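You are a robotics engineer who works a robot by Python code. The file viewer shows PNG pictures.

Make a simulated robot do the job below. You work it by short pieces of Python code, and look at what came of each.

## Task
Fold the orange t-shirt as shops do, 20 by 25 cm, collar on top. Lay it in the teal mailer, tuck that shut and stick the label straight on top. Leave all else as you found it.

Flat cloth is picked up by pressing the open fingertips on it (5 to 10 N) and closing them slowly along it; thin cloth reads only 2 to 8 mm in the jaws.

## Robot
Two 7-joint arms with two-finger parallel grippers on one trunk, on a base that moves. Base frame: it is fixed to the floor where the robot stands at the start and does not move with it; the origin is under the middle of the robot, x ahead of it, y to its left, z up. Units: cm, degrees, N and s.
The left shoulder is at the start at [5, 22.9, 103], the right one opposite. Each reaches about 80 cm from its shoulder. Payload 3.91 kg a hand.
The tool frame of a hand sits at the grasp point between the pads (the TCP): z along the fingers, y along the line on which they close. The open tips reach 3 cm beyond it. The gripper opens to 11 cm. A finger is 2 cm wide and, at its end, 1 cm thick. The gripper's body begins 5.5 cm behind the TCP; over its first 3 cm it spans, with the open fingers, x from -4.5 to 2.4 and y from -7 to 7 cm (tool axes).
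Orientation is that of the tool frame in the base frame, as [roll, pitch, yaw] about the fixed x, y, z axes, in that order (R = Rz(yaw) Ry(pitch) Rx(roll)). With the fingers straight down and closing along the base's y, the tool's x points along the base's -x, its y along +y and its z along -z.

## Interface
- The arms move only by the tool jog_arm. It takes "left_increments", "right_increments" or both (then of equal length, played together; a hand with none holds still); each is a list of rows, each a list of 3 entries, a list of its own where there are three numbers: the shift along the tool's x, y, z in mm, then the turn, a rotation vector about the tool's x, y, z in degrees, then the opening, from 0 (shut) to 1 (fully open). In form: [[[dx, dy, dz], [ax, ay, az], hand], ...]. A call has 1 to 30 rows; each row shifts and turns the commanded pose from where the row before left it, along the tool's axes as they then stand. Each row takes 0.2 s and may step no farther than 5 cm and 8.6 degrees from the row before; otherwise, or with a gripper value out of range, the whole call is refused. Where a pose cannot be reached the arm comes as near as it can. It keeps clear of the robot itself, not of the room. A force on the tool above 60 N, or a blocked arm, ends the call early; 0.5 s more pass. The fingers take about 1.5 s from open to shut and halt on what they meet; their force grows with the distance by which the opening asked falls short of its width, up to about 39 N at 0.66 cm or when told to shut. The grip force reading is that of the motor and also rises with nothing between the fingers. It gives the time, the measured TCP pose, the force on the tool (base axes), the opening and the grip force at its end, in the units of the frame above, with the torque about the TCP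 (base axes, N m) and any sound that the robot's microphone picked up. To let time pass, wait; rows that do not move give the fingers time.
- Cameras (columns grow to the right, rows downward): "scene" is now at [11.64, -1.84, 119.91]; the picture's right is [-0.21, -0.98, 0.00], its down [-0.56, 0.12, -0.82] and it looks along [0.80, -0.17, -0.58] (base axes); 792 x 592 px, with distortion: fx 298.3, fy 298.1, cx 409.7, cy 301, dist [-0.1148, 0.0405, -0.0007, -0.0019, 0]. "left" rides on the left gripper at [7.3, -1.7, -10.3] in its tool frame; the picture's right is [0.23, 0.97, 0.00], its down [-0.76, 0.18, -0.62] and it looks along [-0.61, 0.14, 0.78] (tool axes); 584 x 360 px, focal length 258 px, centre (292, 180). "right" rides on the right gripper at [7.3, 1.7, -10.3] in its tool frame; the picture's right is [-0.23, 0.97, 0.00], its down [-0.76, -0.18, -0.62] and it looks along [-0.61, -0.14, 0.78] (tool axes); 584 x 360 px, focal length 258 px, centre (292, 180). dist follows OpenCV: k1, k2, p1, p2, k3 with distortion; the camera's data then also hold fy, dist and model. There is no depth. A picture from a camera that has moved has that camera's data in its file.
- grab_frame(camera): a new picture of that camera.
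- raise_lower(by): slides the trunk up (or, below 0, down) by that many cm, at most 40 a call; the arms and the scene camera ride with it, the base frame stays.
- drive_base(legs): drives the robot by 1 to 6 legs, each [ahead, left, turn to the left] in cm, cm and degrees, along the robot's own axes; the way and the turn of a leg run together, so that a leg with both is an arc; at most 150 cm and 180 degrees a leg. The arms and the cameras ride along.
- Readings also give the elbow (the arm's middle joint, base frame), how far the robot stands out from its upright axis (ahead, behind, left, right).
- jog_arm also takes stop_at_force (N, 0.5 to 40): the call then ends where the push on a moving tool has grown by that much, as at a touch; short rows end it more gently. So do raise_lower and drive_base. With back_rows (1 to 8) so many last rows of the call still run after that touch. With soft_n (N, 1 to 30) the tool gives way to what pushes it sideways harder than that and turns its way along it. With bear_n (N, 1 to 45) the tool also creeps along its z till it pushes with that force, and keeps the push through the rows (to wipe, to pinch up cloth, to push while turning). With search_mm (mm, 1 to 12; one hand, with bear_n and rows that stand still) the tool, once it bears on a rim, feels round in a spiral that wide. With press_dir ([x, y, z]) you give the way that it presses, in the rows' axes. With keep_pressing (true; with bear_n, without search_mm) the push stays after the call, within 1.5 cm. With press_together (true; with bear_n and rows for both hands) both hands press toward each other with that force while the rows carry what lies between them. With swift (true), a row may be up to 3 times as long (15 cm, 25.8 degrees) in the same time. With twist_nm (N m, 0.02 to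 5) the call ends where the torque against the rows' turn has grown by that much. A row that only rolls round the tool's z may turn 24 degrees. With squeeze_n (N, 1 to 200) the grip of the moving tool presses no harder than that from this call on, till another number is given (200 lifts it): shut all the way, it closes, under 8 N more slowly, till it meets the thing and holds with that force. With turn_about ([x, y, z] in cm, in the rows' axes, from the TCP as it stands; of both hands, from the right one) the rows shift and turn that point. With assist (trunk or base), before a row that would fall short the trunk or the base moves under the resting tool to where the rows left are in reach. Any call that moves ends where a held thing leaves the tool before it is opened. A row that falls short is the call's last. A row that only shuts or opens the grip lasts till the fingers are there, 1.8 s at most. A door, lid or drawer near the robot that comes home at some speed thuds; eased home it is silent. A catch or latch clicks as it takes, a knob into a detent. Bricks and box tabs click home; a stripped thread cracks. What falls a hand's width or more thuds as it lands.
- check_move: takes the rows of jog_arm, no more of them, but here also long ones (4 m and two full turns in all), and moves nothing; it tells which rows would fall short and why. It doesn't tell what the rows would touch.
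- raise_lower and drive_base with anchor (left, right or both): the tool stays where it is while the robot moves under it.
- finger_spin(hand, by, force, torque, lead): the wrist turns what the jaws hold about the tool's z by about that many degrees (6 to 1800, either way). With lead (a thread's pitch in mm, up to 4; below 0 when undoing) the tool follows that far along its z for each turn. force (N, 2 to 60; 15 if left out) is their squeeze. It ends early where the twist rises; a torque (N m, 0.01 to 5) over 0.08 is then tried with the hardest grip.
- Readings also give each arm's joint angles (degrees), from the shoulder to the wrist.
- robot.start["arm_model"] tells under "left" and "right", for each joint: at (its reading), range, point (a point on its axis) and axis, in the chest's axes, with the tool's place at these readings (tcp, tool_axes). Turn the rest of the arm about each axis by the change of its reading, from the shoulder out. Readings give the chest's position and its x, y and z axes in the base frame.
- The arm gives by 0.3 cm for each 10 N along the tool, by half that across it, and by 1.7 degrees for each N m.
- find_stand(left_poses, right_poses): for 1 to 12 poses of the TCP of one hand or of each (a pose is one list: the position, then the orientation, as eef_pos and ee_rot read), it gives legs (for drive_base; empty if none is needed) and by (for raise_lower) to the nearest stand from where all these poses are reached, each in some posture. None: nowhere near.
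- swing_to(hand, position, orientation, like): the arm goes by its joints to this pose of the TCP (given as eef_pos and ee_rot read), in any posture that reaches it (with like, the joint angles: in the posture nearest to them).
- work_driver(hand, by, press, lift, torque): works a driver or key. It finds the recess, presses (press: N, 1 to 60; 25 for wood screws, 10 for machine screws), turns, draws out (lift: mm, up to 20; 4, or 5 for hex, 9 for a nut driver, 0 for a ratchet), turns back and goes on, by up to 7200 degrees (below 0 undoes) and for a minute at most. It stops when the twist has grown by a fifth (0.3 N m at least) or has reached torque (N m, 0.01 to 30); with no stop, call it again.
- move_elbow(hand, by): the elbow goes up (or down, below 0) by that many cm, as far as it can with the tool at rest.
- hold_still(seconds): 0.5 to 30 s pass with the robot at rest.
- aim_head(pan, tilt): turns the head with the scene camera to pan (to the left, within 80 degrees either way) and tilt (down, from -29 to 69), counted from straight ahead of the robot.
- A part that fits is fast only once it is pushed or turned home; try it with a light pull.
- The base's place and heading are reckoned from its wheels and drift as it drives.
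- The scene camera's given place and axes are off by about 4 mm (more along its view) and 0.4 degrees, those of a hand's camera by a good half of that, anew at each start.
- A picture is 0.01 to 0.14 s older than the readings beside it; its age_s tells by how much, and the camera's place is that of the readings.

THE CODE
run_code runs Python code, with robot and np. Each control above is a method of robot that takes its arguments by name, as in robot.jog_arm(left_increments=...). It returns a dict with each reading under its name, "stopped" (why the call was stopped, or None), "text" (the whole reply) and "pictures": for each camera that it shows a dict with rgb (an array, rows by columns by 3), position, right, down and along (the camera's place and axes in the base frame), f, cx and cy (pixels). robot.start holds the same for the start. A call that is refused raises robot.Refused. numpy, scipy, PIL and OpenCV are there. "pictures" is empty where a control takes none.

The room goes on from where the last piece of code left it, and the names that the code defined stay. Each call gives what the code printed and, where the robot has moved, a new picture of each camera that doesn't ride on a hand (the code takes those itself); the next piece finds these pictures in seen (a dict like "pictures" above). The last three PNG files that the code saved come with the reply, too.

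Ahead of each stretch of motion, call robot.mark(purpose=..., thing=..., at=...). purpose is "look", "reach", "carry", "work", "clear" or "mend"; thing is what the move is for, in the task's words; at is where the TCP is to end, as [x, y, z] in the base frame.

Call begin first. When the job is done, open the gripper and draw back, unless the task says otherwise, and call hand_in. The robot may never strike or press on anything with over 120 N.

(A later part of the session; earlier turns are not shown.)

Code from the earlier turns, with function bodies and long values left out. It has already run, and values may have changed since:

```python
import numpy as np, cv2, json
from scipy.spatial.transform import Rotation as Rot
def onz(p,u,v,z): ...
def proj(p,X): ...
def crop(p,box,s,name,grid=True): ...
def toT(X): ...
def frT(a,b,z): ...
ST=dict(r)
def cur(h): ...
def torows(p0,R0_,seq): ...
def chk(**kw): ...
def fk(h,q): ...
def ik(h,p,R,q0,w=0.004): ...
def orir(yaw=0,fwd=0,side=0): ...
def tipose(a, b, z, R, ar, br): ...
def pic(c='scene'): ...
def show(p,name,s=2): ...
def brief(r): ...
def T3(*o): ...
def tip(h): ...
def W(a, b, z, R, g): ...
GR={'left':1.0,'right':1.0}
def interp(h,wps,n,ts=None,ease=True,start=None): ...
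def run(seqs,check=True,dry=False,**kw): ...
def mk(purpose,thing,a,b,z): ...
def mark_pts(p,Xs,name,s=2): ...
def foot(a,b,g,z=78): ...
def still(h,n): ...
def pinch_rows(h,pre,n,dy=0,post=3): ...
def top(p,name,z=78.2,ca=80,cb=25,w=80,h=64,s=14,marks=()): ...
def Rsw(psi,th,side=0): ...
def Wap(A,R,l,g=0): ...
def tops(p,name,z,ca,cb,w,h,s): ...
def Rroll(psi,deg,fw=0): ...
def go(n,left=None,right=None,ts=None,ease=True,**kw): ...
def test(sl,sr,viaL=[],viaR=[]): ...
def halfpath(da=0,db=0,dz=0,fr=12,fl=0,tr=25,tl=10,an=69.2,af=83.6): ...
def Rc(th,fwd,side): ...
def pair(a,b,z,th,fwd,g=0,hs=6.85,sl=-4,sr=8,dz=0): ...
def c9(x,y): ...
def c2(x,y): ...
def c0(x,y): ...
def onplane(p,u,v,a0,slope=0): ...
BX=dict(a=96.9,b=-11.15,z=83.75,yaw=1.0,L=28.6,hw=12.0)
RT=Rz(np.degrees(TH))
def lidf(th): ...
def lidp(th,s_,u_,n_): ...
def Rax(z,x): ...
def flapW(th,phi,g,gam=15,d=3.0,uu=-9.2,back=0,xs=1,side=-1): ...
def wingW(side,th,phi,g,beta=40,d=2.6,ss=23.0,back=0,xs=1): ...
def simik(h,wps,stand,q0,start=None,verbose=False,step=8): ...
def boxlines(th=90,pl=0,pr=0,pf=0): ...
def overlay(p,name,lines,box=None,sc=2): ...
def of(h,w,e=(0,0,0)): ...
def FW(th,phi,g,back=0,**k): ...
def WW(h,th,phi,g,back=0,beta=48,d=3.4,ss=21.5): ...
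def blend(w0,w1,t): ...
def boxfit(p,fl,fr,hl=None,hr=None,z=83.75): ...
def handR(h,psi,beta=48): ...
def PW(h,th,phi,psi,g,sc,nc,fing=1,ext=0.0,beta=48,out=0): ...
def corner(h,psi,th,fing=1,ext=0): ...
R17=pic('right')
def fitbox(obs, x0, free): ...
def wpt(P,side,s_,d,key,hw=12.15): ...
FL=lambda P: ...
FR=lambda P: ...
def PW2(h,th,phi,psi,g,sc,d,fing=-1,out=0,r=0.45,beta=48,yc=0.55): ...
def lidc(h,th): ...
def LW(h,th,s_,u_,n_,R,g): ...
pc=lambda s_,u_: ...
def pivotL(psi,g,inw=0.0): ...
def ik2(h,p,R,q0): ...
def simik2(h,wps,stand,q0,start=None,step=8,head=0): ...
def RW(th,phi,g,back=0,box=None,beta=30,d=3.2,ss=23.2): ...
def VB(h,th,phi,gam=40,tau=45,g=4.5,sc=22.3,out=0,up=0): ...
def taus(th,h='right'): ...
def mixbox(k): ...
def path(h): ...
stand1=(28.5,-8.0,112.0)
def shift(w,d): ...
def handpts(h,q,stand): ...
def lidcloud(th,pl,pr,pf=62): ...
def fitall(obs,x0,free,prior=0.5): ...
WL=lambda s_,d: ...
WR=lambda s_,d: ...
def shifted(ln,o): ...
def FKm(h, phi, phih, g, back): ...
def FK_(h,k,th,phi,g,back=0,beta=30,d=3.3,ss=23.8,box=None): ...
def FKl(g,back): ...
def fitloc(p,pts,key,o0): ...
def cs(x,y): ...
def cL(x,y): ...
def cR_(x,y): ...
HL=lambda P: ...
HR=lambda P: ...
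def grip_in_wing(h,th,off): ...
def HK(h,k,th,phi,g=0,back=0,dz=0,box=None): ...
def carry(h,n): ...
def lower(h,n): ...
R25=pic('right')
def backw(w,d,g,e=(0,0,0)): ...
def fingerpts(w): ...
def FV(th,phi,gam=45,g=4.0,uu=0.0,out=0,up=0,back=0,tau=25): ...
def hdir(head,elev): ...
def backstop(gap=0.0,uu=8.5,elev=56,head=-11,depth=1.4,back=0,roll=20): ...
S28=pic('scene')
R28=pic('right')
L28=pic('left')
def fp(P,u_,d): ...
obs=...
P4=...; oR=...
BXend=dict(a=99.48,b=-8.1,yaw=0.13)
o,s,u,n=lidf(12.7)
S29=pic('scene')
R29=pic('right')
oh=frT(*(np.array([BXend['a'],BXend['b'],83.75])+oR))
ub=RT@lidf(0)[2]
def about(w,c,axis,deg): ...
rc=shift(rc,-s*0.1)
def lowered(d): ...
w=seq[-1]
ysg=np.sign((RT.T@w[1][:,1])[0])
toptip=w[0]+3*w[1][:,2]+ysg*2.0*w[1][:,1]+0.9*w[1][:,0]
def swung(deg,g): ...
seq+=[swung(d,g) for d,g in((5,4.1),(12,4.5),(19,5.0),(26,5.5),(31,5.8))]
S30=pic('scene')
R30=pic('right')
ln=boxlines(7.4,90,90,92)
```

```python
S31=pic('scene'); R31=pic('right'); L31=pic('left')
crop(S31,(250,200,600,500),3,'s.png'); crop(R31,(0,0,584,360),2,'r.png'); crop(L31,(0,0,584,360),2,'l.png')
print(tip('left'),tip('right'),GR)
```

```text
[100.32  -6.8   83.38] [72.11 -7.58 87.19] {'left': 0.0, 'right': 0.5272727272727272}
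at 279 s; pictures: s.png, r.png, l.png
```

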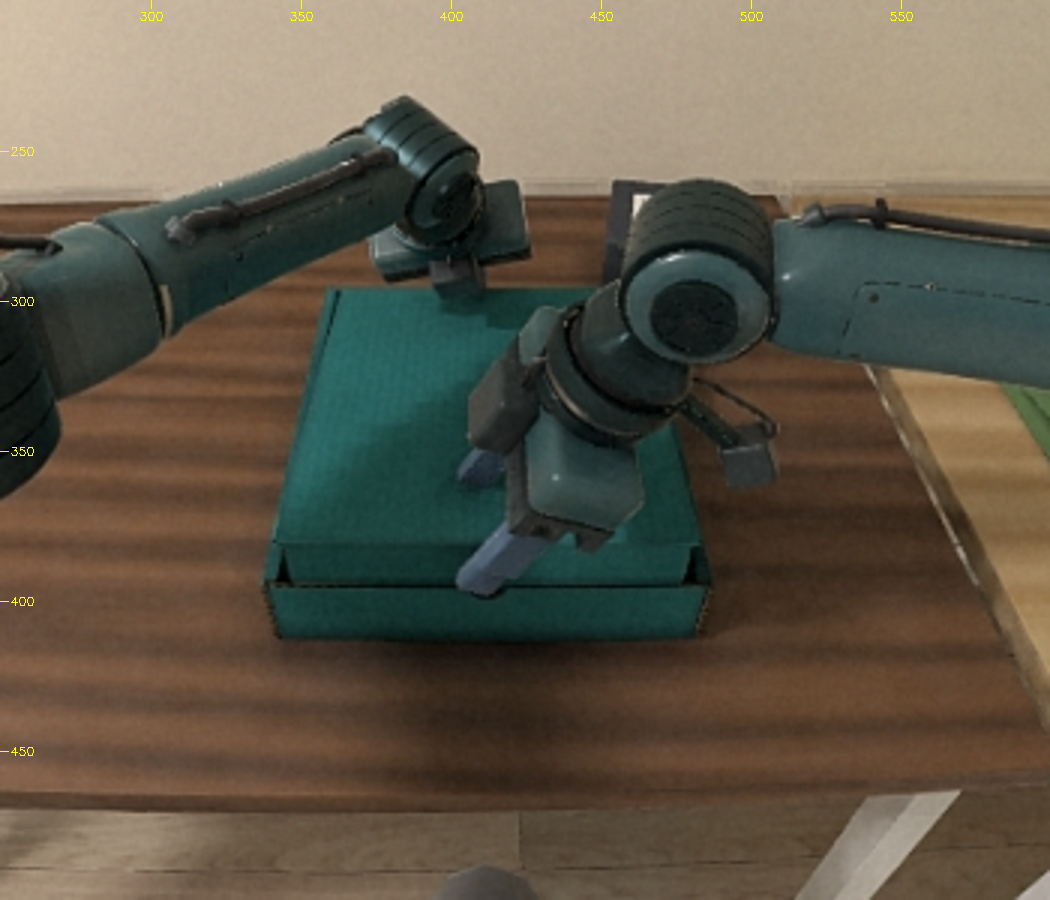

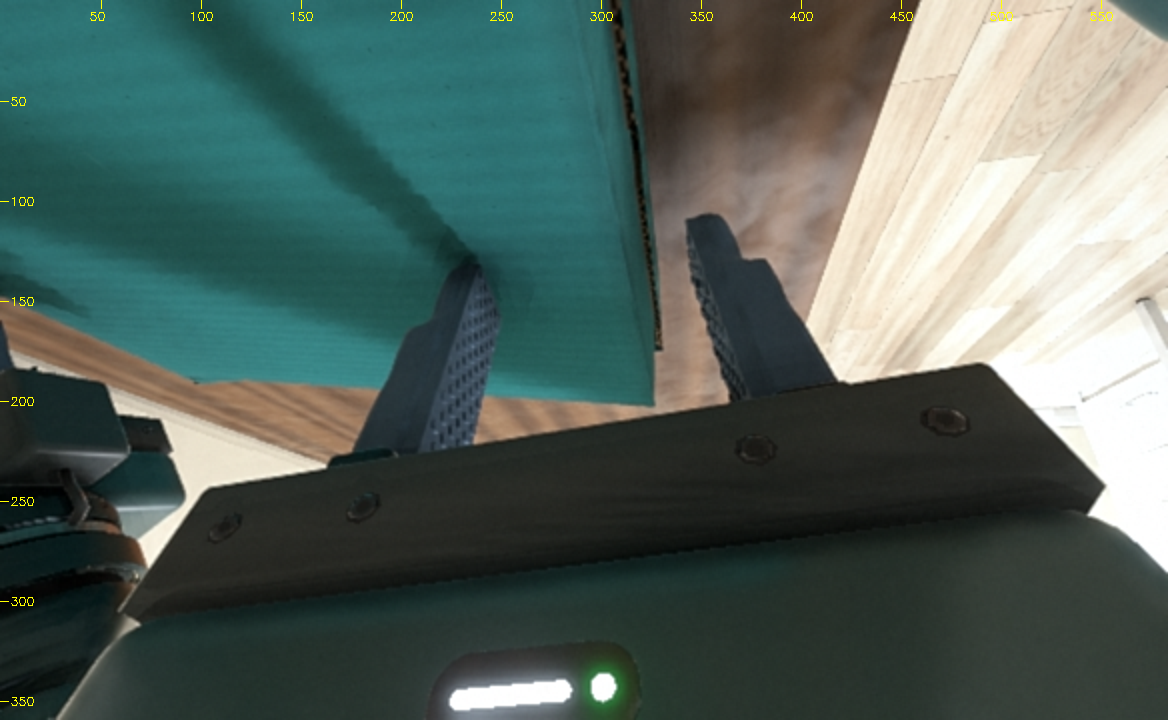

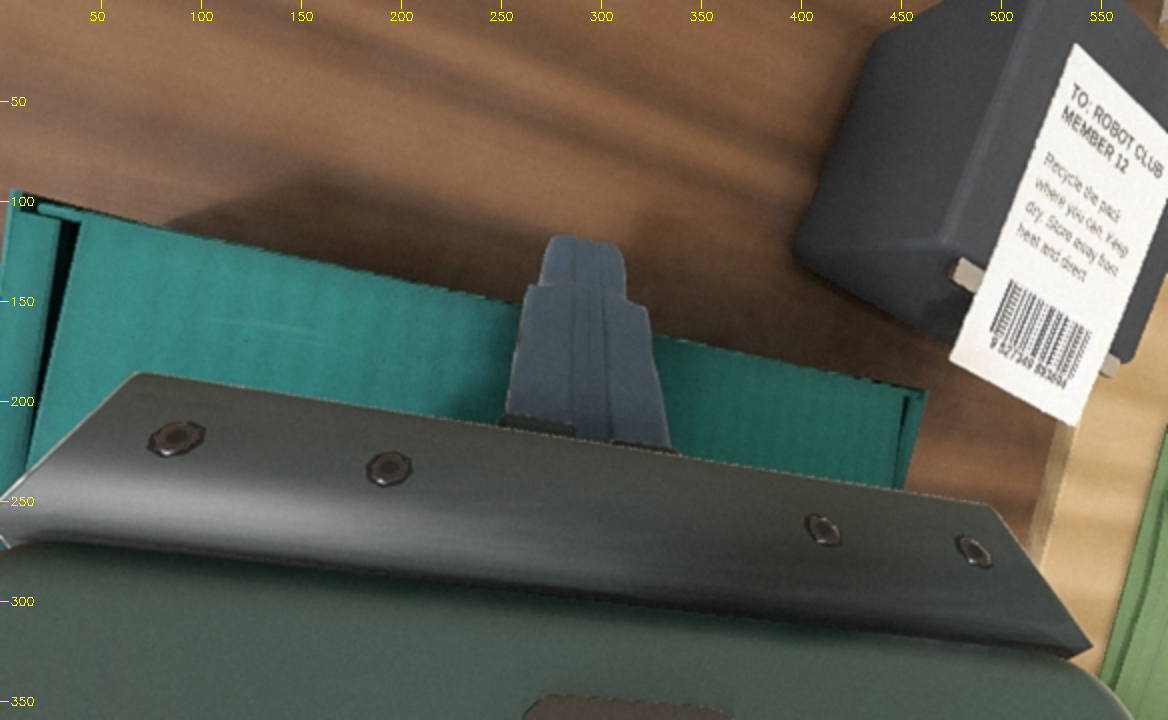

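```python
BX.update(BXend)
p,R=cur('right'); w0=(p,R,GR['right'])
w1=shift(w0,(-0.2,0,-3.9))
mk('work','teal mailer lid',71.9,-7.6,83.4)
r=go(8,right=[w1],stop_at_force=9)
print(fingerpts((*cur('right'),GR['right']))[:28][np.argsort(fingerpts((*cur('right'),GR['right']))[:28,2])[:5]])
S32=pic('scene'); R32=pic('right')
crop(S32,(300,250,520,430),4.5,'s.png'); crop(R32,(0,0,584,360),2,'r.png')
```

```text
t 281.3 stopped: stopped in row 8 (right hand): the force on the tool changed by as much as was asked; the commanded pose now lies on the row's line, as far along as the tool got
l T [98.64 -6.35 85.81] rot [166.4, -33.1, -1.8] F [1.3, -0.6, 2.3] w 0.0 gf 2.8 q [77.7, 1.1, -86.9, 40.1, 62.0, -50.8, -128.5]
r T [71.63 -8.86 86.45] rot [-173.0, 25.2, -97.6] F [-0.7, -0.1, 1.9] w 5.8 gf 0.1 q [77.9, 32.0, -91.3, 106.5, 78.8, -59.5, -16.5]
["right joints allow a turn about the tool's z of: [190.0, -150.0]", "stopped in row 8 (right hand): the force on the tool changed by as much as was asked; the commanded pose now lies on the row's line, as far along as the tool got"]
 tip right [71.92 -7.57 83.76]
[[68.1  -8.49 82.9 ]
 [69.09 -8.48 83.01]
 [74.86 -8.46 83.65]
 [68.   -6.68 83.75]
 [75.85 -8.46 83.76]]
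at 281 s; pictures: scene, s.png, r.png
```

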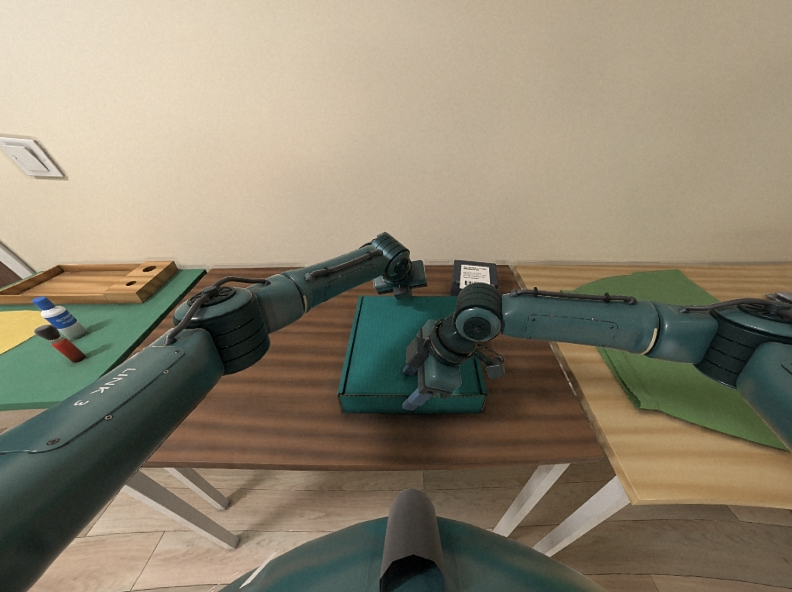

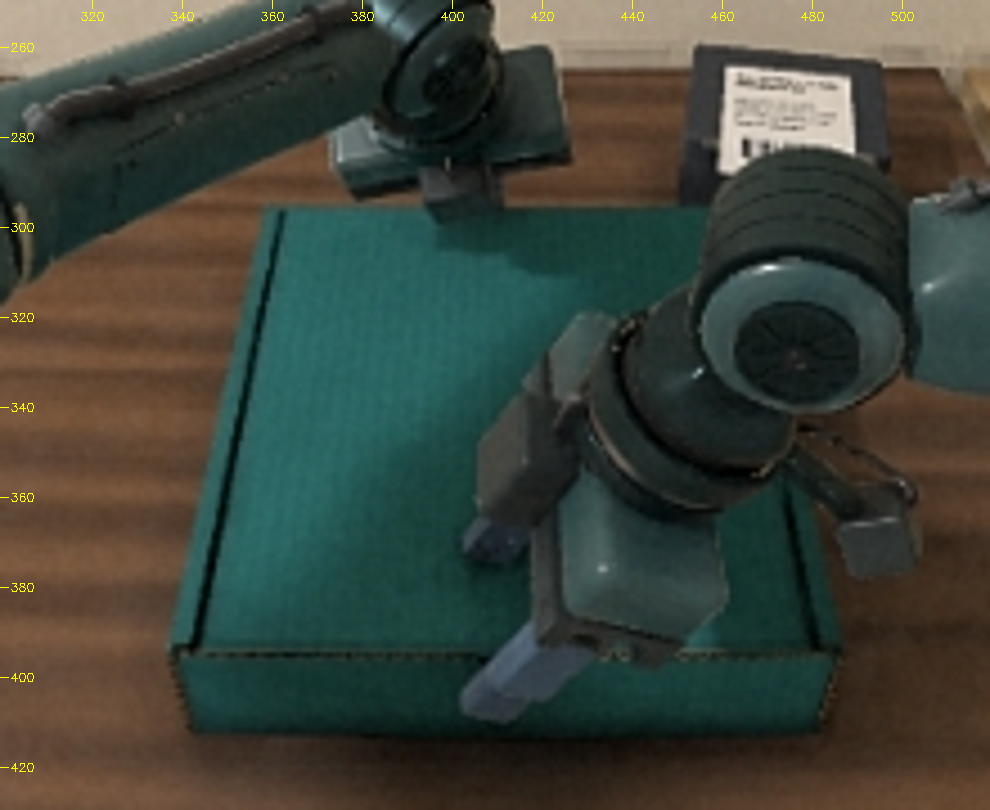

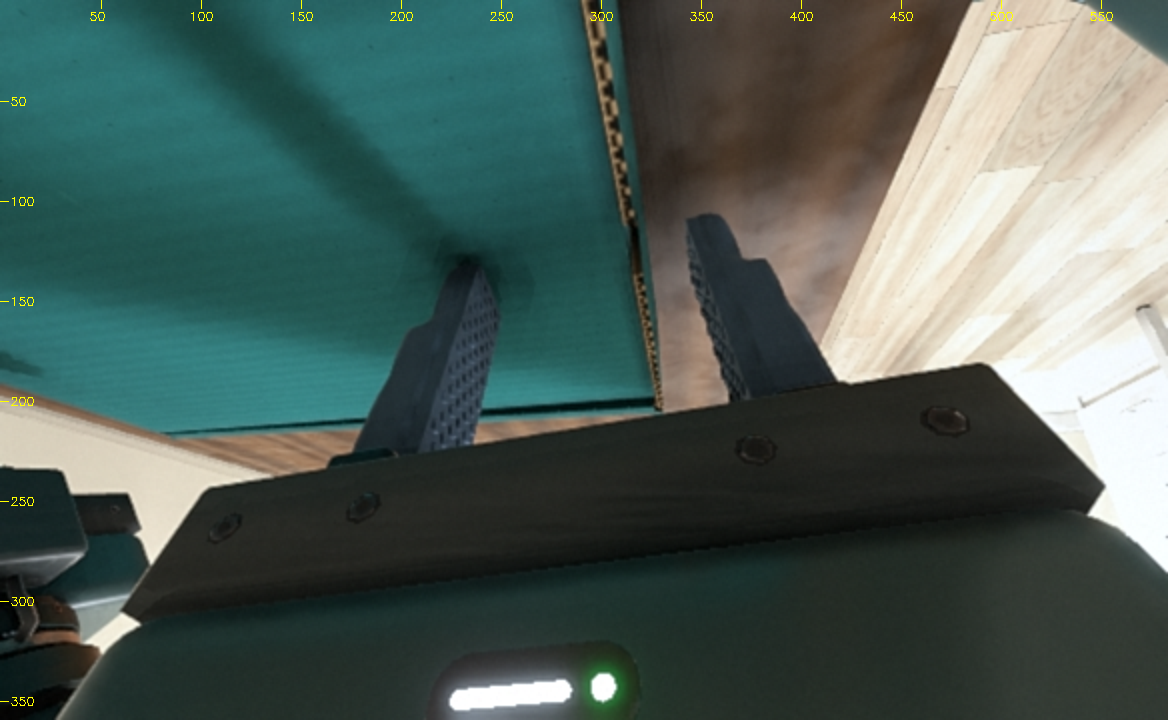

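```python
L32=pic('left')
crop(L32,(440,0,584,230),4.5,'l.png')
names=[k for k,v in globals().items() if isinstance(v,dict) and 'rgb' in v]
lab=np.array([[99.6,-27.8,85.2],[111.1,-30.1,85.2],[112.7,-22.3,85.2],[101.2,-20.0,85.2]])
for k in names:
    p=globals()[k]; X=np.array([frT(*q) for q in lab]); d=(X-np.array(p['position']))@np.array(p['along'])
    uv=proj(p,X); H,Wd=p['rgb'].shape[:2]
    ins=((uv[:,0]>0)&(uv[:,0]<Wd)&(uv[:,1]>0)&(uv[:,1]<H)&(d>0)).sum()
    if ins>=3:
        c=uv.mean(0).astype(int); c=np.clip(c,[0,0],[Wd-1,H-1])
        print(k,ins,np.round(toT(p['position'])),np.round(d.mean()),c,p['rgb'][c[1],c[0]])
```

```text
S 4 [  9.   2. 116.] 72.0 [578  63] [50 52 44]
S0 4 [ 12.   0. 120.] 98.0 [480 221] [72 75 65]
S1 4 [  9.   2. 116.] 72.0 [578  63] [50 52 44]
S2 4 [ 34.  20. 127.] 83.0 [568 262] [29 39 38]
R2 4 [ 53.   5. 113.] 58.0 [218 305] [68 82 79]
S3 4 [ 34.  20. 127.] 83.0 [568 262] [ 49 102  98]
S5 4 [ 34.  20. 127.] 83.0 [568 262] [ 48 100  95]
S6 4 [ 34.  20. 127.] 83.0 [568 262] [ 47 100  93]
S7 4 [ 42.  -8. 138.] 83.0 [470 311] [53 94 91]
L7 4 [67.  4. 93.] 38.0 [481 277] [50 47 42]
L8 4 [67.  4. 93.] 38.0 [481 277] [60 58 51]
S8 4 [ 42.  -8. 138.] 83.0 [470 311] [52 94 89]
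S9 4 [ 42.  -8. 138.] 83.0 [470 311] [52 95 90]
L9 4 [69.  4. 99.] 39.0 [473 266] [70 71 64]
S10 4 [ 49.  -9. 138.] 78.0 [470 326] [51 93 87]
S11 4 [ 49.  -9. 139.] 78.0 [470 327] [53 96 92]
L11 4 [ 95.  24. 116.] 53.0 [330  53] [142 134 118]
R11 4 [ 99. -29. 134.] 48.0 [369 180] [ 97 125 151]
R12 4 [ 99. -24. 130.] 42.0 [378 208] [83 91 90]
S13 4 [ 49.  -9. 138.] 78.0 [470 326] [50 92 89]
L13 4 [ 95.  24. 116.] 53.0 [329  53] [155 146 128]
S14 4 [ 49.  -9. 138.] 78.0 [470 326] [52 95 91]
R14 4 [ 80. -24. 114.] 30.0 [ 78 258] [ 65 131 130]
L14 4 [ 95.  24. 116.] 53.0 [329  53] [156 146 130]
S15 4 [ 49.  -9. 138.] 78.0 [470 326] [50 94 89]
R15 4 [100. -36. 124.] 39.0 [368 142] [174 169 152]
L15 4 [ 95.  24. 112.] 52.0 [323  66] [151 143 124]
S16 4 [ 49.  -9. 138.] 78.0 [470 326] [17 34 31]
R16 4 [ 89. -24. 120.] 37.0 [316 102] [191 184 168]
S17 4 [ 49.  -9. 138.] 78.0 [470 326] [31 63 57]
R17 4 [ 94. -28. 120.] 33.0 [425 187] [178 173 156]
S18 4 [ 49.  -9. 138.] 78.0 [470 326] [16 35 32]
R18 4 [ 91. -28. 120.] 34.0 [412 135] [119 114 100]
S19 4 [ 49.  -9. 138.] 78.0 [470 326] [ 58 110 107]
R19 4 [ 91. -28. 120.] 34.0 [415 138] [136 131 115]
L19 4 [ 92.  17. 108.] 44.0 [379  70] [40 77 73]
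S20 4 [ 49.  -9. 138.] 78.0 [470 326] [199 191 178]
R20 4 [ 75. -20. 114.] 39.0 [385 245] [54 62 63]
S21 4 [ 40.  -8. 128.] 79.0 [474 277] [ 60 114 109]
S22 4 [ 40.  -8. 128.] 79.0 [474 277] [ 58 112 109]
S23 4 [ 40.  -8. 128.] 79.0 [474 276] [ 59 111 109]
S24 4 [ 40.  -8. 129.] 79.0 [474 277] [ 50 113 110]
R24 4 [ 70. -21. 111.] 41.0 [322  69] [193 194 188]
L24 4 [ 69.   5. 111.] 46.0 [447 135] [ 57 133 131]
S25 4 [ 40.  -8. 128.] 79.0 [474 277] [195 187 174]
R25 4 [ 60. -21.  93.] 44.0 [330  91] [185 187 187]
L25 4 [60.  6. 92.] 49.0 [432 141] [ 51 122 120]
S26 4 [ 40.  -8. 128.] 79.0 [474 277] [199 189 177]
L26 4 [60.  6. 92.] 49.0 [433 139] [ 53 122 121]
S27 4 [ 40.  -8. 128.] 79.0 [474 277] [194 183 171]
L27 3 [99. -2. 98.] 19.0 [537 127] [255 255 252]
S28 4 [ 40.  -8. 128.] 79.0 [474 277] [195 187 173]
L28 3 [99. -2. 98.] 19.0 [543 119] [242 241 236]
S29 4 [ 40.  -8. 129.] 79.0 [474 277] [211 200 189]
S30 4 [ 40.  -8. 129.] 79.0 [474 277] [51 60 54]
S31 4 [ 40.  -8. 129.] 79.0 [474 277] [51 60 55]
L31 3 [99. -2. 98.] 19.0 [543 118] [245 244 239]
S32 4 [ 40.  -8. 128.] 79.0 [474 277] [204 195 182]
L32 3 [99. -2. 98.] 19.0 [543 118] [247 244 240]
at 281 s; pictures: l.png
```

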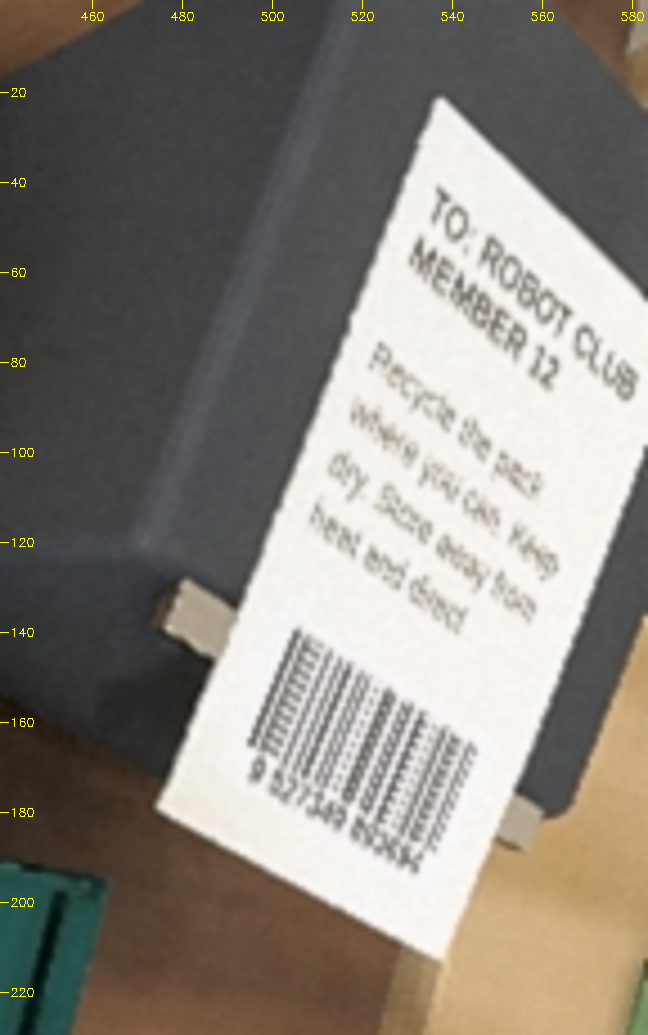

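```python
crop(S29,(440,250,510,305),14,'s.png'); crop(R17,(370,130,490,250),8,'r.png'); crop(R25,(290,65,370,120),12,'l.png')
```

```text
at 281 s; pictures: s.png, r.png, l.png
```

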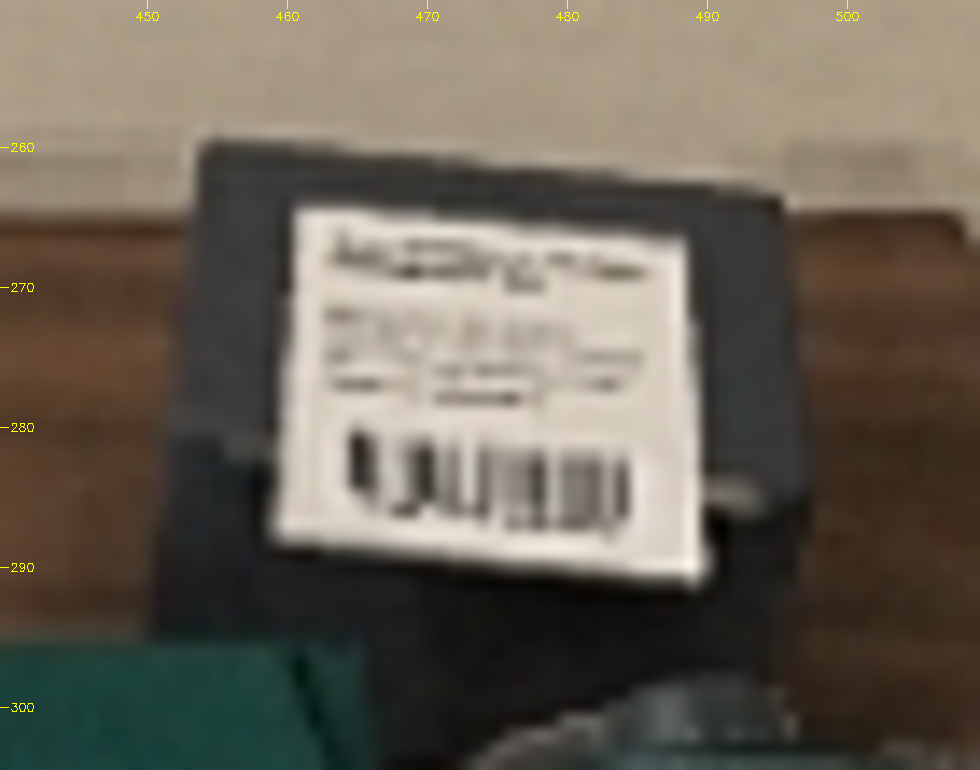

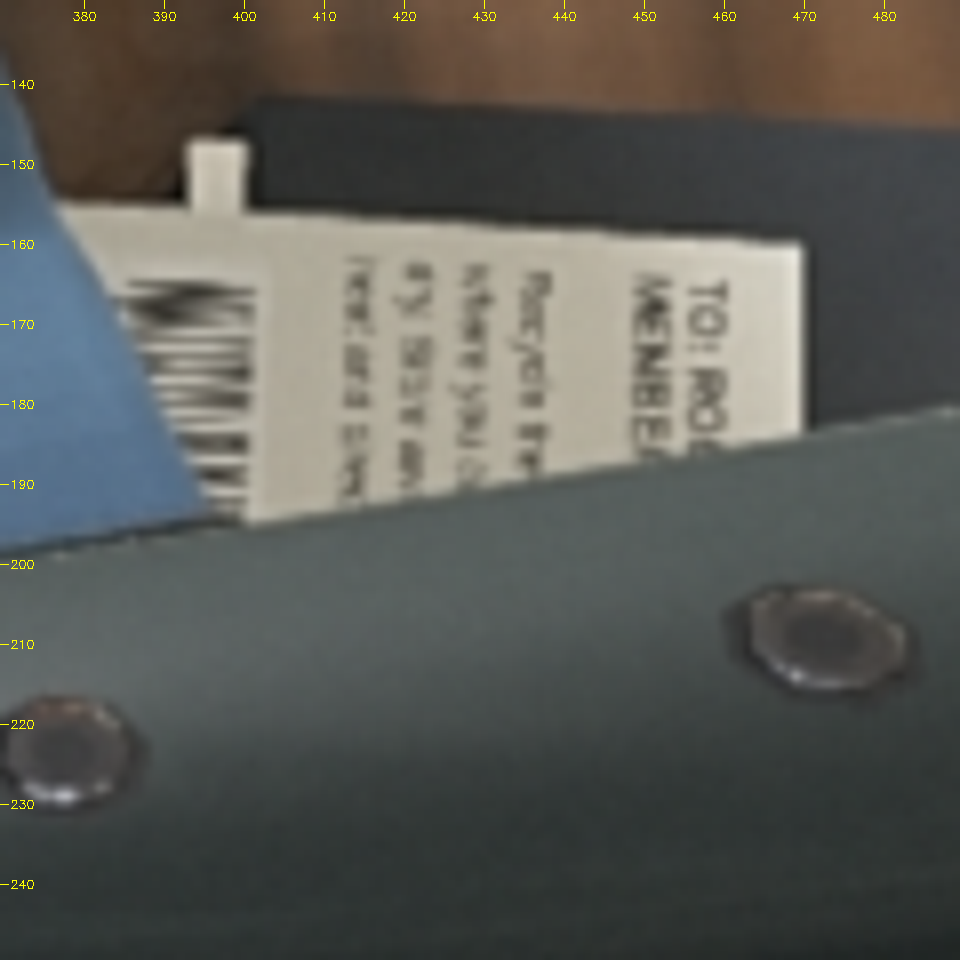

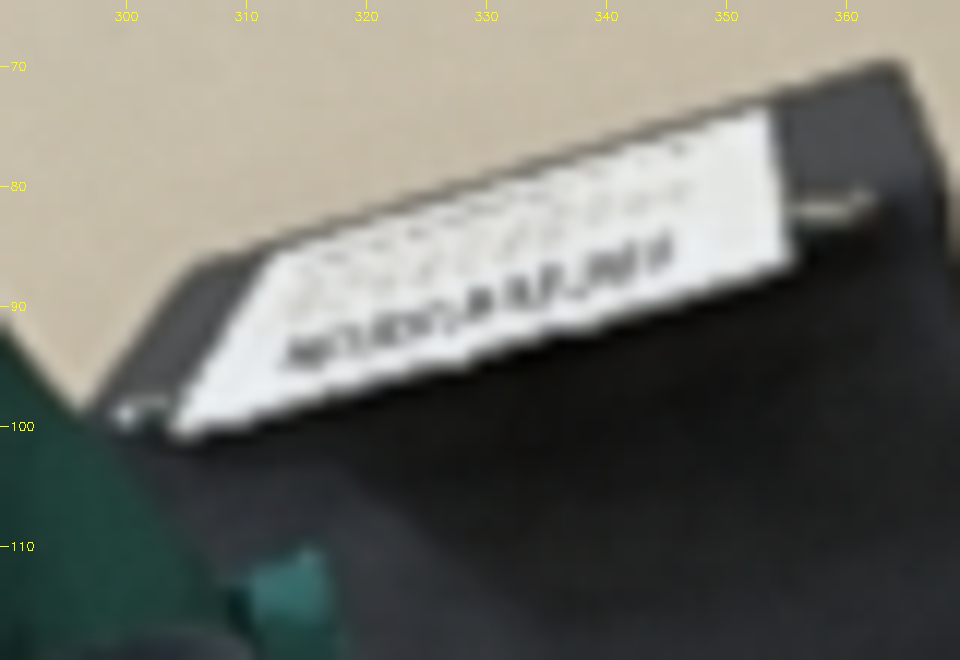

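```python
obs={'FL':[(L32,474.3,178.6),(S29,459.0,288.2),(R25,303.3,101.2)],
     'FR':[(L32,537.5,213.0),(S29,489.8,291.6),(R25,355.7,86.3)],
     'RL':[(L32,537.3,20.7),(S29,460.4,264.2),(R25,311.8,85.8),(R17,470,160)],
     'RR':[(S29,488.3,266.6),(R25,353.4,72.8)]}
for k,o in obs.items():
    print(k,T3(*o))
    print('   on z85.2',[np.round(toT(onz(p,u,v,85.2)),2) for p,u,v in o])
print('bar front-left',T3((L32,476.5,138.5),(R17,392.8,147.2)),'bar rear-left',T3((L32,481,128),(R17,400.5,147)))
for z in(85.0,85.2,85.4):
    P=[toT(onz(L32,u,v,z)) for u,v in((474.3,178.6),(537.5,213.0),(537.3,20.7),(487,146),(550.5,185.5))]
    print(z,np.round(P,2).tolist(),np.linalg.norm(P[0]-P[1]),np.linalg.norm(P[0]-P[2]),np.degrees(np.arctan2(*(P[2]-P[0])[[1,0]])),np.degrees(np.arctan2(*(P[0]-P[1])[[1,0]]))-90,np.linalg.norm(P[0]-P[3]),np.linalg.norm(P[1]-P[4]))
print('box RR corner', toT(onz(L32,463.5,195.5,83.9)))
print(ST['chest position'] if 'chest position' in ST else [k for k in ST])
```

```text
FL (array([100.73, -20.09,  85.35]), [0.49, 0.07, 0.55])
   on z85.2 [array([100.65, -19.46,  85.2 ]), array([100.81, -20.11,  85.2 ]), array([104.34, -20.29,  85.2 ])]
FR (array([ 99.37, -27.79,  85.34]), [0.43, 0.19, 0.61])
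   on z85.2 [array([ 99.35, -27.11,  85.2 ]), array([ 99.4 , -27.65,  85.2 ]), array([102.95, -28.76,  85.2 ])]
RL (array([112.08, -22.09,  85.48]), [0.59, 0.16, 0.71, 0.32])
   on z85.2 [array([112.03, -21.46,  85.2 ]), array([112.49, -22.02,  85.2 ]), array([119.18, -22.54,  85.2 ]), array([111.95, -22.27,  85.2 ])]
RR (array([109.66, -29.6 ,  86.27]), [0.35, 0.35])
   on z85.2 [array([111.3 , -29.75,  85.2 ]), array([118.52, -31.47,  85.2 ])]
bar front-left (array([103.31, -19.37,  84.68]), [0.1, 0.1]) bar rear-left (array([104.16, -19.49,  84.73]), [0.0, 0.0])
85.0 [[100.68, -19.73, 85.0], [99.36, -27.51, 85.0], [112.24, -21.77, 85.0], [103.06, -20.12, 85.0], [101.72, -28.17, 85.0]] 7.888093854178052 11.742892982587138 -9.996422108365277 -9.614265492486311 2.410423897897916 2.4513293430816203
85.2 [[100.65, -19.46, 85.2], [99.35, -27.11, 85.2], [112.03, -21.46, 85.2], [102.99, -19.84, 85.2], [101.68, -27.77, 85.2]] 7.764649505912351 11.559123139354151 -9.99642210836531 -9.61426549248634 2.3727020841593047 2.412967381531058
85.4 [[100.62, -19.18, 85.4], [99.35, -26.72, 85.4], [111.82, -21.16, 85.4], [102.93, -19.56, 85.4], [101.63, -27.36, 85.4]] 7.6412051576466595 11.375353296121164 -9.996422108365328 -9.614265492486354 2.3349802704206803 2.37460541998047
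box RR corner [ 99.42 -20.6   83.9 ]
[26.42, -13.16, 111.98]
at 281 s; pictures: none, as the robot has not moved
```

```python
def Rside(head,elev):
    h=np.radians(head); return Rax(hdir(head,elev),(np.sin(h),-np.cos(h),0))
def dense(w):
    g=w[2]*11/2
    loc=[(x,sy*(g+y),z) for x in(-1,1) for sy in(-1,1) for y,z in((0,3),(1,3),(0,1),(1.6,1),(0,-2),(1.8,-2),(0,-5.5),(2.2,-5.5))]
    loc+=[(x,y,z) for x in(-4.5,-2.4,0,2.4) for y in np.linspace(-6.7,6.7,9) for z in(-5.5,-7,-8.5)]
    loc+=[(x,y,z) for x in(5,9.5) for y in(-0.8,4.2) for z in(-9,-13)]
    return np.array([toT(w[0]+w[1]@np.array(l)) for l in loc])
def boxdist(P,lo=(70.7,-21.3,70),hi=(99.6,5.1,83.9)):
    d=np.maximum(np.array(lo)-P,P-np.array(hi)); return np.where((d>0).any(1),np.linalg.norm(np.maximum(d,0),axis=1),d.max(1))
Rg=Rside(10,10)
wgr=W(101.8,-25.3,85.1,Rg,3.2)
wpre=backw(wgr,4.5,3.2)
p,R=cur('right')
w1=(p+RT@np.array([0.3,-0.8,4.0]),R,5.8/11)
w2=W(82,-22,91.5,Rside(28,48),4.5)
w3=W(91.5,-27.2,88,Rside(13,20),3.4)
seq=interp('right',[w1,w2,w3,wpre],22,ts=[1.0,3.3,5.3,6.6])
for w in seq+[wgr]:
    P=dense(w); print(np.round(toT(w[0]+3*w[1][:,2]),1),round(boxdist(P).min(),1),round(P[:,2].min(),1))
q=simik2('right',seq[1::2]+[wgr],stand1,ST['right_joint angles'],start=cur('right'))
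run({'right':seq},dry=True)
```

```text
[71.9 -7.6 84.5] 0.5 83.7
[72.  -7.7 85.5] 1.5 84.6
[72.  -7.9 86.4] 2.3 85.6
[72.2 -8.2 87.4] 3.1 86.5
[72.4 -8.7 88.1] 3.5 87.1
[73.1 -9.9 88.9] 3.9 87.6
[ 74.3 -12.   89.7] 4.2 88.1
[ 76.  -14.6  90.4] 4.7 88.6
[ 78.  -17.5  90.9] 5.1 89.0
[ 80.1 -20.1  91.4] 5.4 89.2
[ 82.  -22.   91.5] 5.5 89.3
[ 83.8 -23.4  91.3] 5.5 88.9
[ 85.6 -24.7  90.7] 5.4 88.2
[ 87.4 -25.9  89.9] 5.4 87.4
[ 89.1 -26.7  89. ] 5.1 86.5
[ 90.7 -27.1  88.3] 4.3 85.3
[ 92.2 -27.2  87.8] 3.8 84.2
[ 93.5 -27.1  87.3] 3.5 83.3
[ 94.7 -27.   86.8] 3.1 82.5
[ 95.8 -26.7  86.5] 2.8 81.8
[ 96.7 -26.4  86.1] 2.4 81.2
[ 97.4 -26.1  85.9] 1.9 80.8
[101.8 -25.3  85.1] 1.1 80.0
   [ 80.  32. -90. 107.  81. -61. -16.] 0.0 0.0 el [ 60. -46. 107.] wr [ 70. -17. 105.]
   [ 81.  33. -89. 108.  83. -63. -17.] 0.0 0.0 el [ 60. -46. 108.] wr [ 70. -18. 107.]
   [ 84.  35. -90. 112.  78. -64. -19.] 0.0 0.0 el [ 60. -47. 109.] wr [ 69. -19. 109.]
   [ 86.  43. -91. 116.  70. -62. -27.] 0.0 0.0 el [ 58. -50. 110.] wr [ 68. -22. 109.]
   [ 87.  51. -93. 116.  62. -56. -40.] 0.0 0.0 el [ 55. -54. 111.] wr [ 69. -27. 109.]
   [ 83.  55. -93. 115.  47. -48. -39.] 0.0 0.0 el [ 53. -55. 110.] wr [ 69. -30. 106.]
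   [ 73.  56. -89. 111.  26. -42. -27.] 0.0 0.0 el [ 52. -55. 106.] wr [ 70. -32. 102.]
   [ 61.  53. -82. 105.   3. -39. -13.] 0.0 0.0 el [ 52. -54. 102.] wr [ 71. -32.  97.]
   [ 55.  47. -77.  97. -10. -36.  -6.] 0.0 0.0 el [ 52. -52. 100.] wr [ 73. -31.  94.]
   [ 52.  43. -74.  90. -20. -34.  -1.] 0.0 0.0 el [ 53. -50.  98.] wr [ 75. -31.  91.]
   [ 50.  38. -71.  84. -27. -33.   4.] 0.0 0.0 el [ 53. -49.  96.] wr [ 76. -30.  90.]
   [ 53.  31. -70.  70. -30. -26.   5.] 0.0 0.0 el [ 56. -45.  96.] wr [ 80. -29.  89.]
CHECK: every row is in reach
at 281 s; pictures: scene
```

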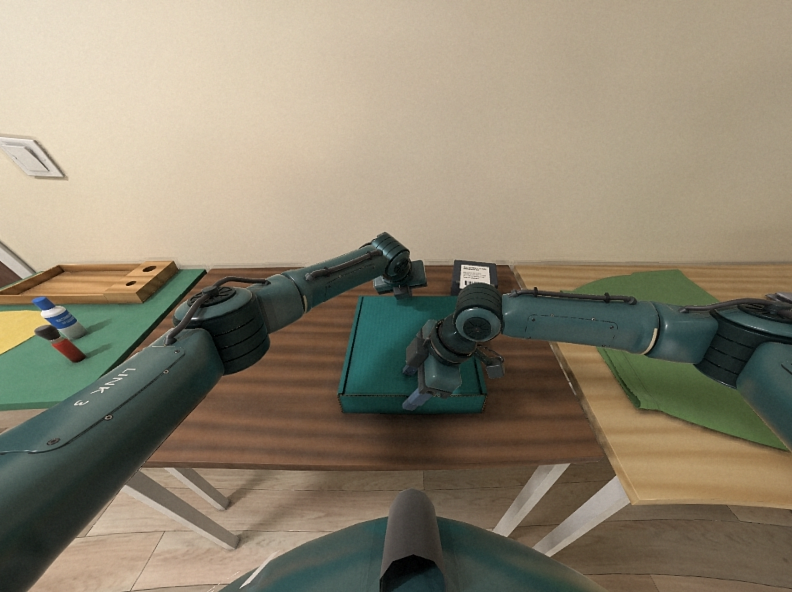

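```python
mk('reach','label',97.4,-26.1,85.9)
r=run({'right':seq})
S33=pic('scene'); R33=pic('right'); L33=pic('left')
crop(S33,(320,230,560,430),4.5,'s.png'); crop(R33,(0,0,584,360),2,'r.png'); crop(L33,(0,0,584,360),2,'l.png')
```

```text
t 286.1 stopped: None
l T [98.64 -6.33 85.79] rot [166.4, -33.0, -1.8] F [0.3, -0.3, 0.0] w 0.0 gf 2.3 q [77.8, 1.1, -86.8, 40.1, 62.1, -51.0, -128.6]
r T [ 94.53 -26.57  86.27] rot [-100.2, -0.1, -90.8] F [-1.5, -1.3, 2.0] w 3.19 gf 0.0 q [51.3, 38.8, -73.2, 83.8, -27.7, -33.0, 5.6]
["right joints allow a turn about the tool's z of: [240.0, -230.0]"]
 tip right [ 97.44 -26.06  85.74]
at 286 s; pictures: scene, s.png, r.png, l.png
```

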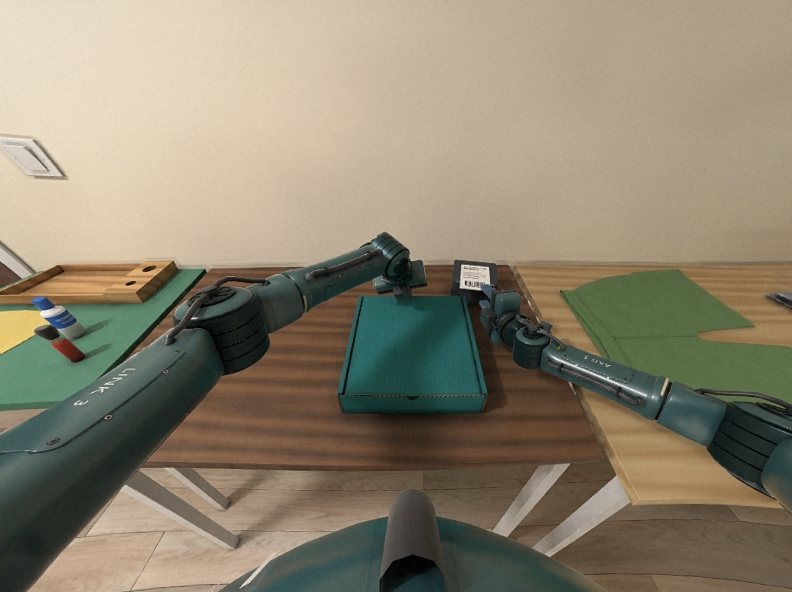

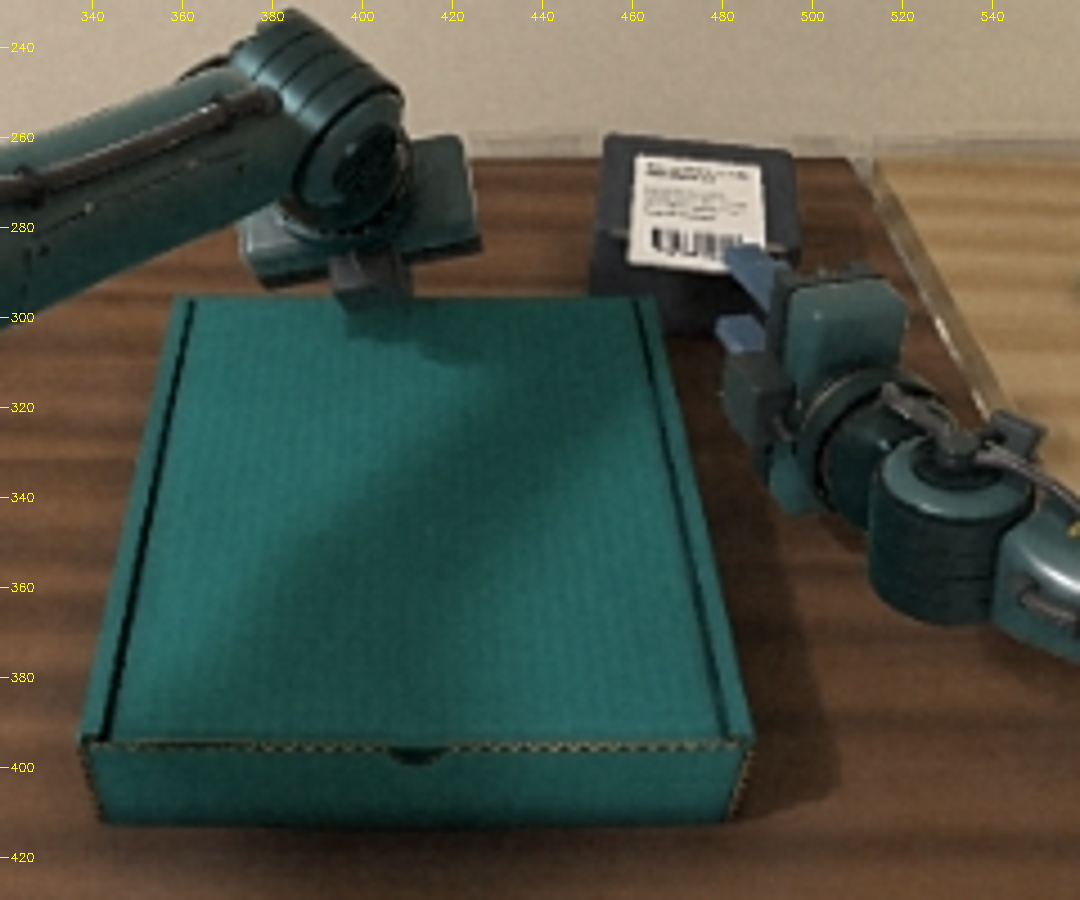

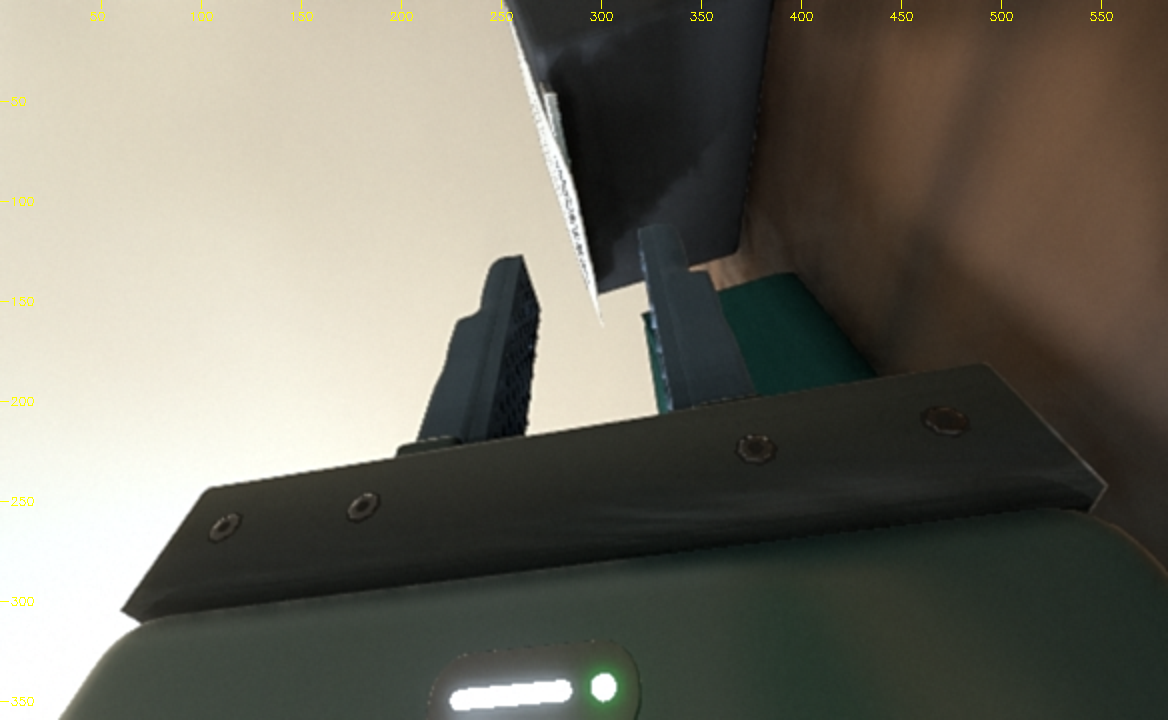

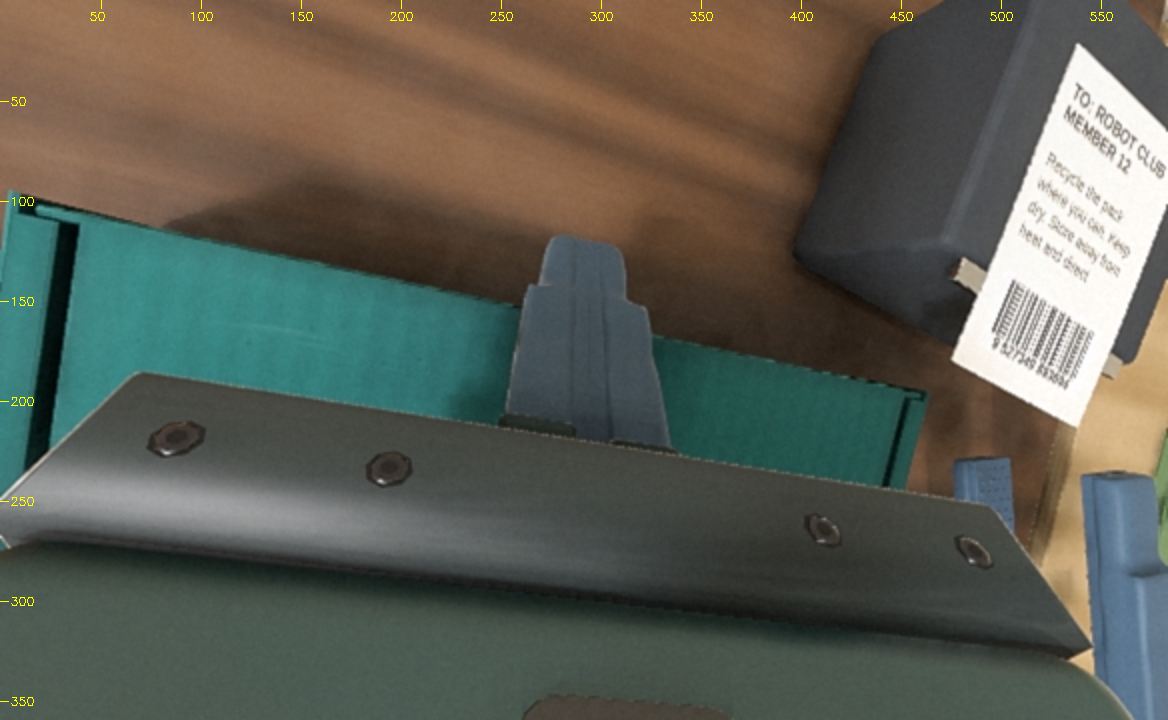

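```python
crop(R33,(230,0,350,180),6,'r.png'); crop(L33,(460,160,584,300),7,'l.png')
p,R=cur('right'); w=(p,R,GR['right'])
print('cam',toT(R33['position']))
for sy in(-1,1):
    for x in(-1,1):
        X=p+R@np.array([x,sy*1.6,3]); print(sy,x,np.round(toT(X),2),np.round(proj(R33,X),1),np.round(proj(L33,X),1),np.round(proj(S33,X),1))
for nm,q in (('FL',(100.73,-20.09)),('FR',(99.37,-27.8)),('RL',(112.1,-22.1)),('RR',(110.9,-29.9))):
    print(nm,[np.round(proj(R33,frT(*q,z))[0],1).tolist() for z in(84.9,85.2,85.5)])
```

```text
cam [ 85.61 -35.59  86.46]
-1 -1 [ 97.55 -25.02  87.31] [[271.5 157.6]] [[549.8 242.3]] [[482.1 288.8]]
-1 1 [ 97.89 -26.99  87.32] [[261.8 128.9]] [[567.7 240.5]] [[489.9 288. ]]
1 -1 [ 96.99 -25.12  84.16] [[323.1 147.5]] [[499.2 235.2]] [[481.  300.7]]
1 1 [ 97.34 -27.09  84.17] [[317.5 117. ]] [[516.  233.8]] [[488.7 299.8]]
FL [[308.0, 166.5], [304.6, 167.5], [301.2, 168.6]]
FR [[294.4, 91.5], [289.5, 93.0], [284.5, 94.5]]
RL [[279.0, 82.8], [276.3, 83.6], [273.7, 84.4]]
RR [[259.8, 1.9], [256.3, 2.9], [252.8, 3.9]]
at 286 s; pictures: r.png, l.png
```

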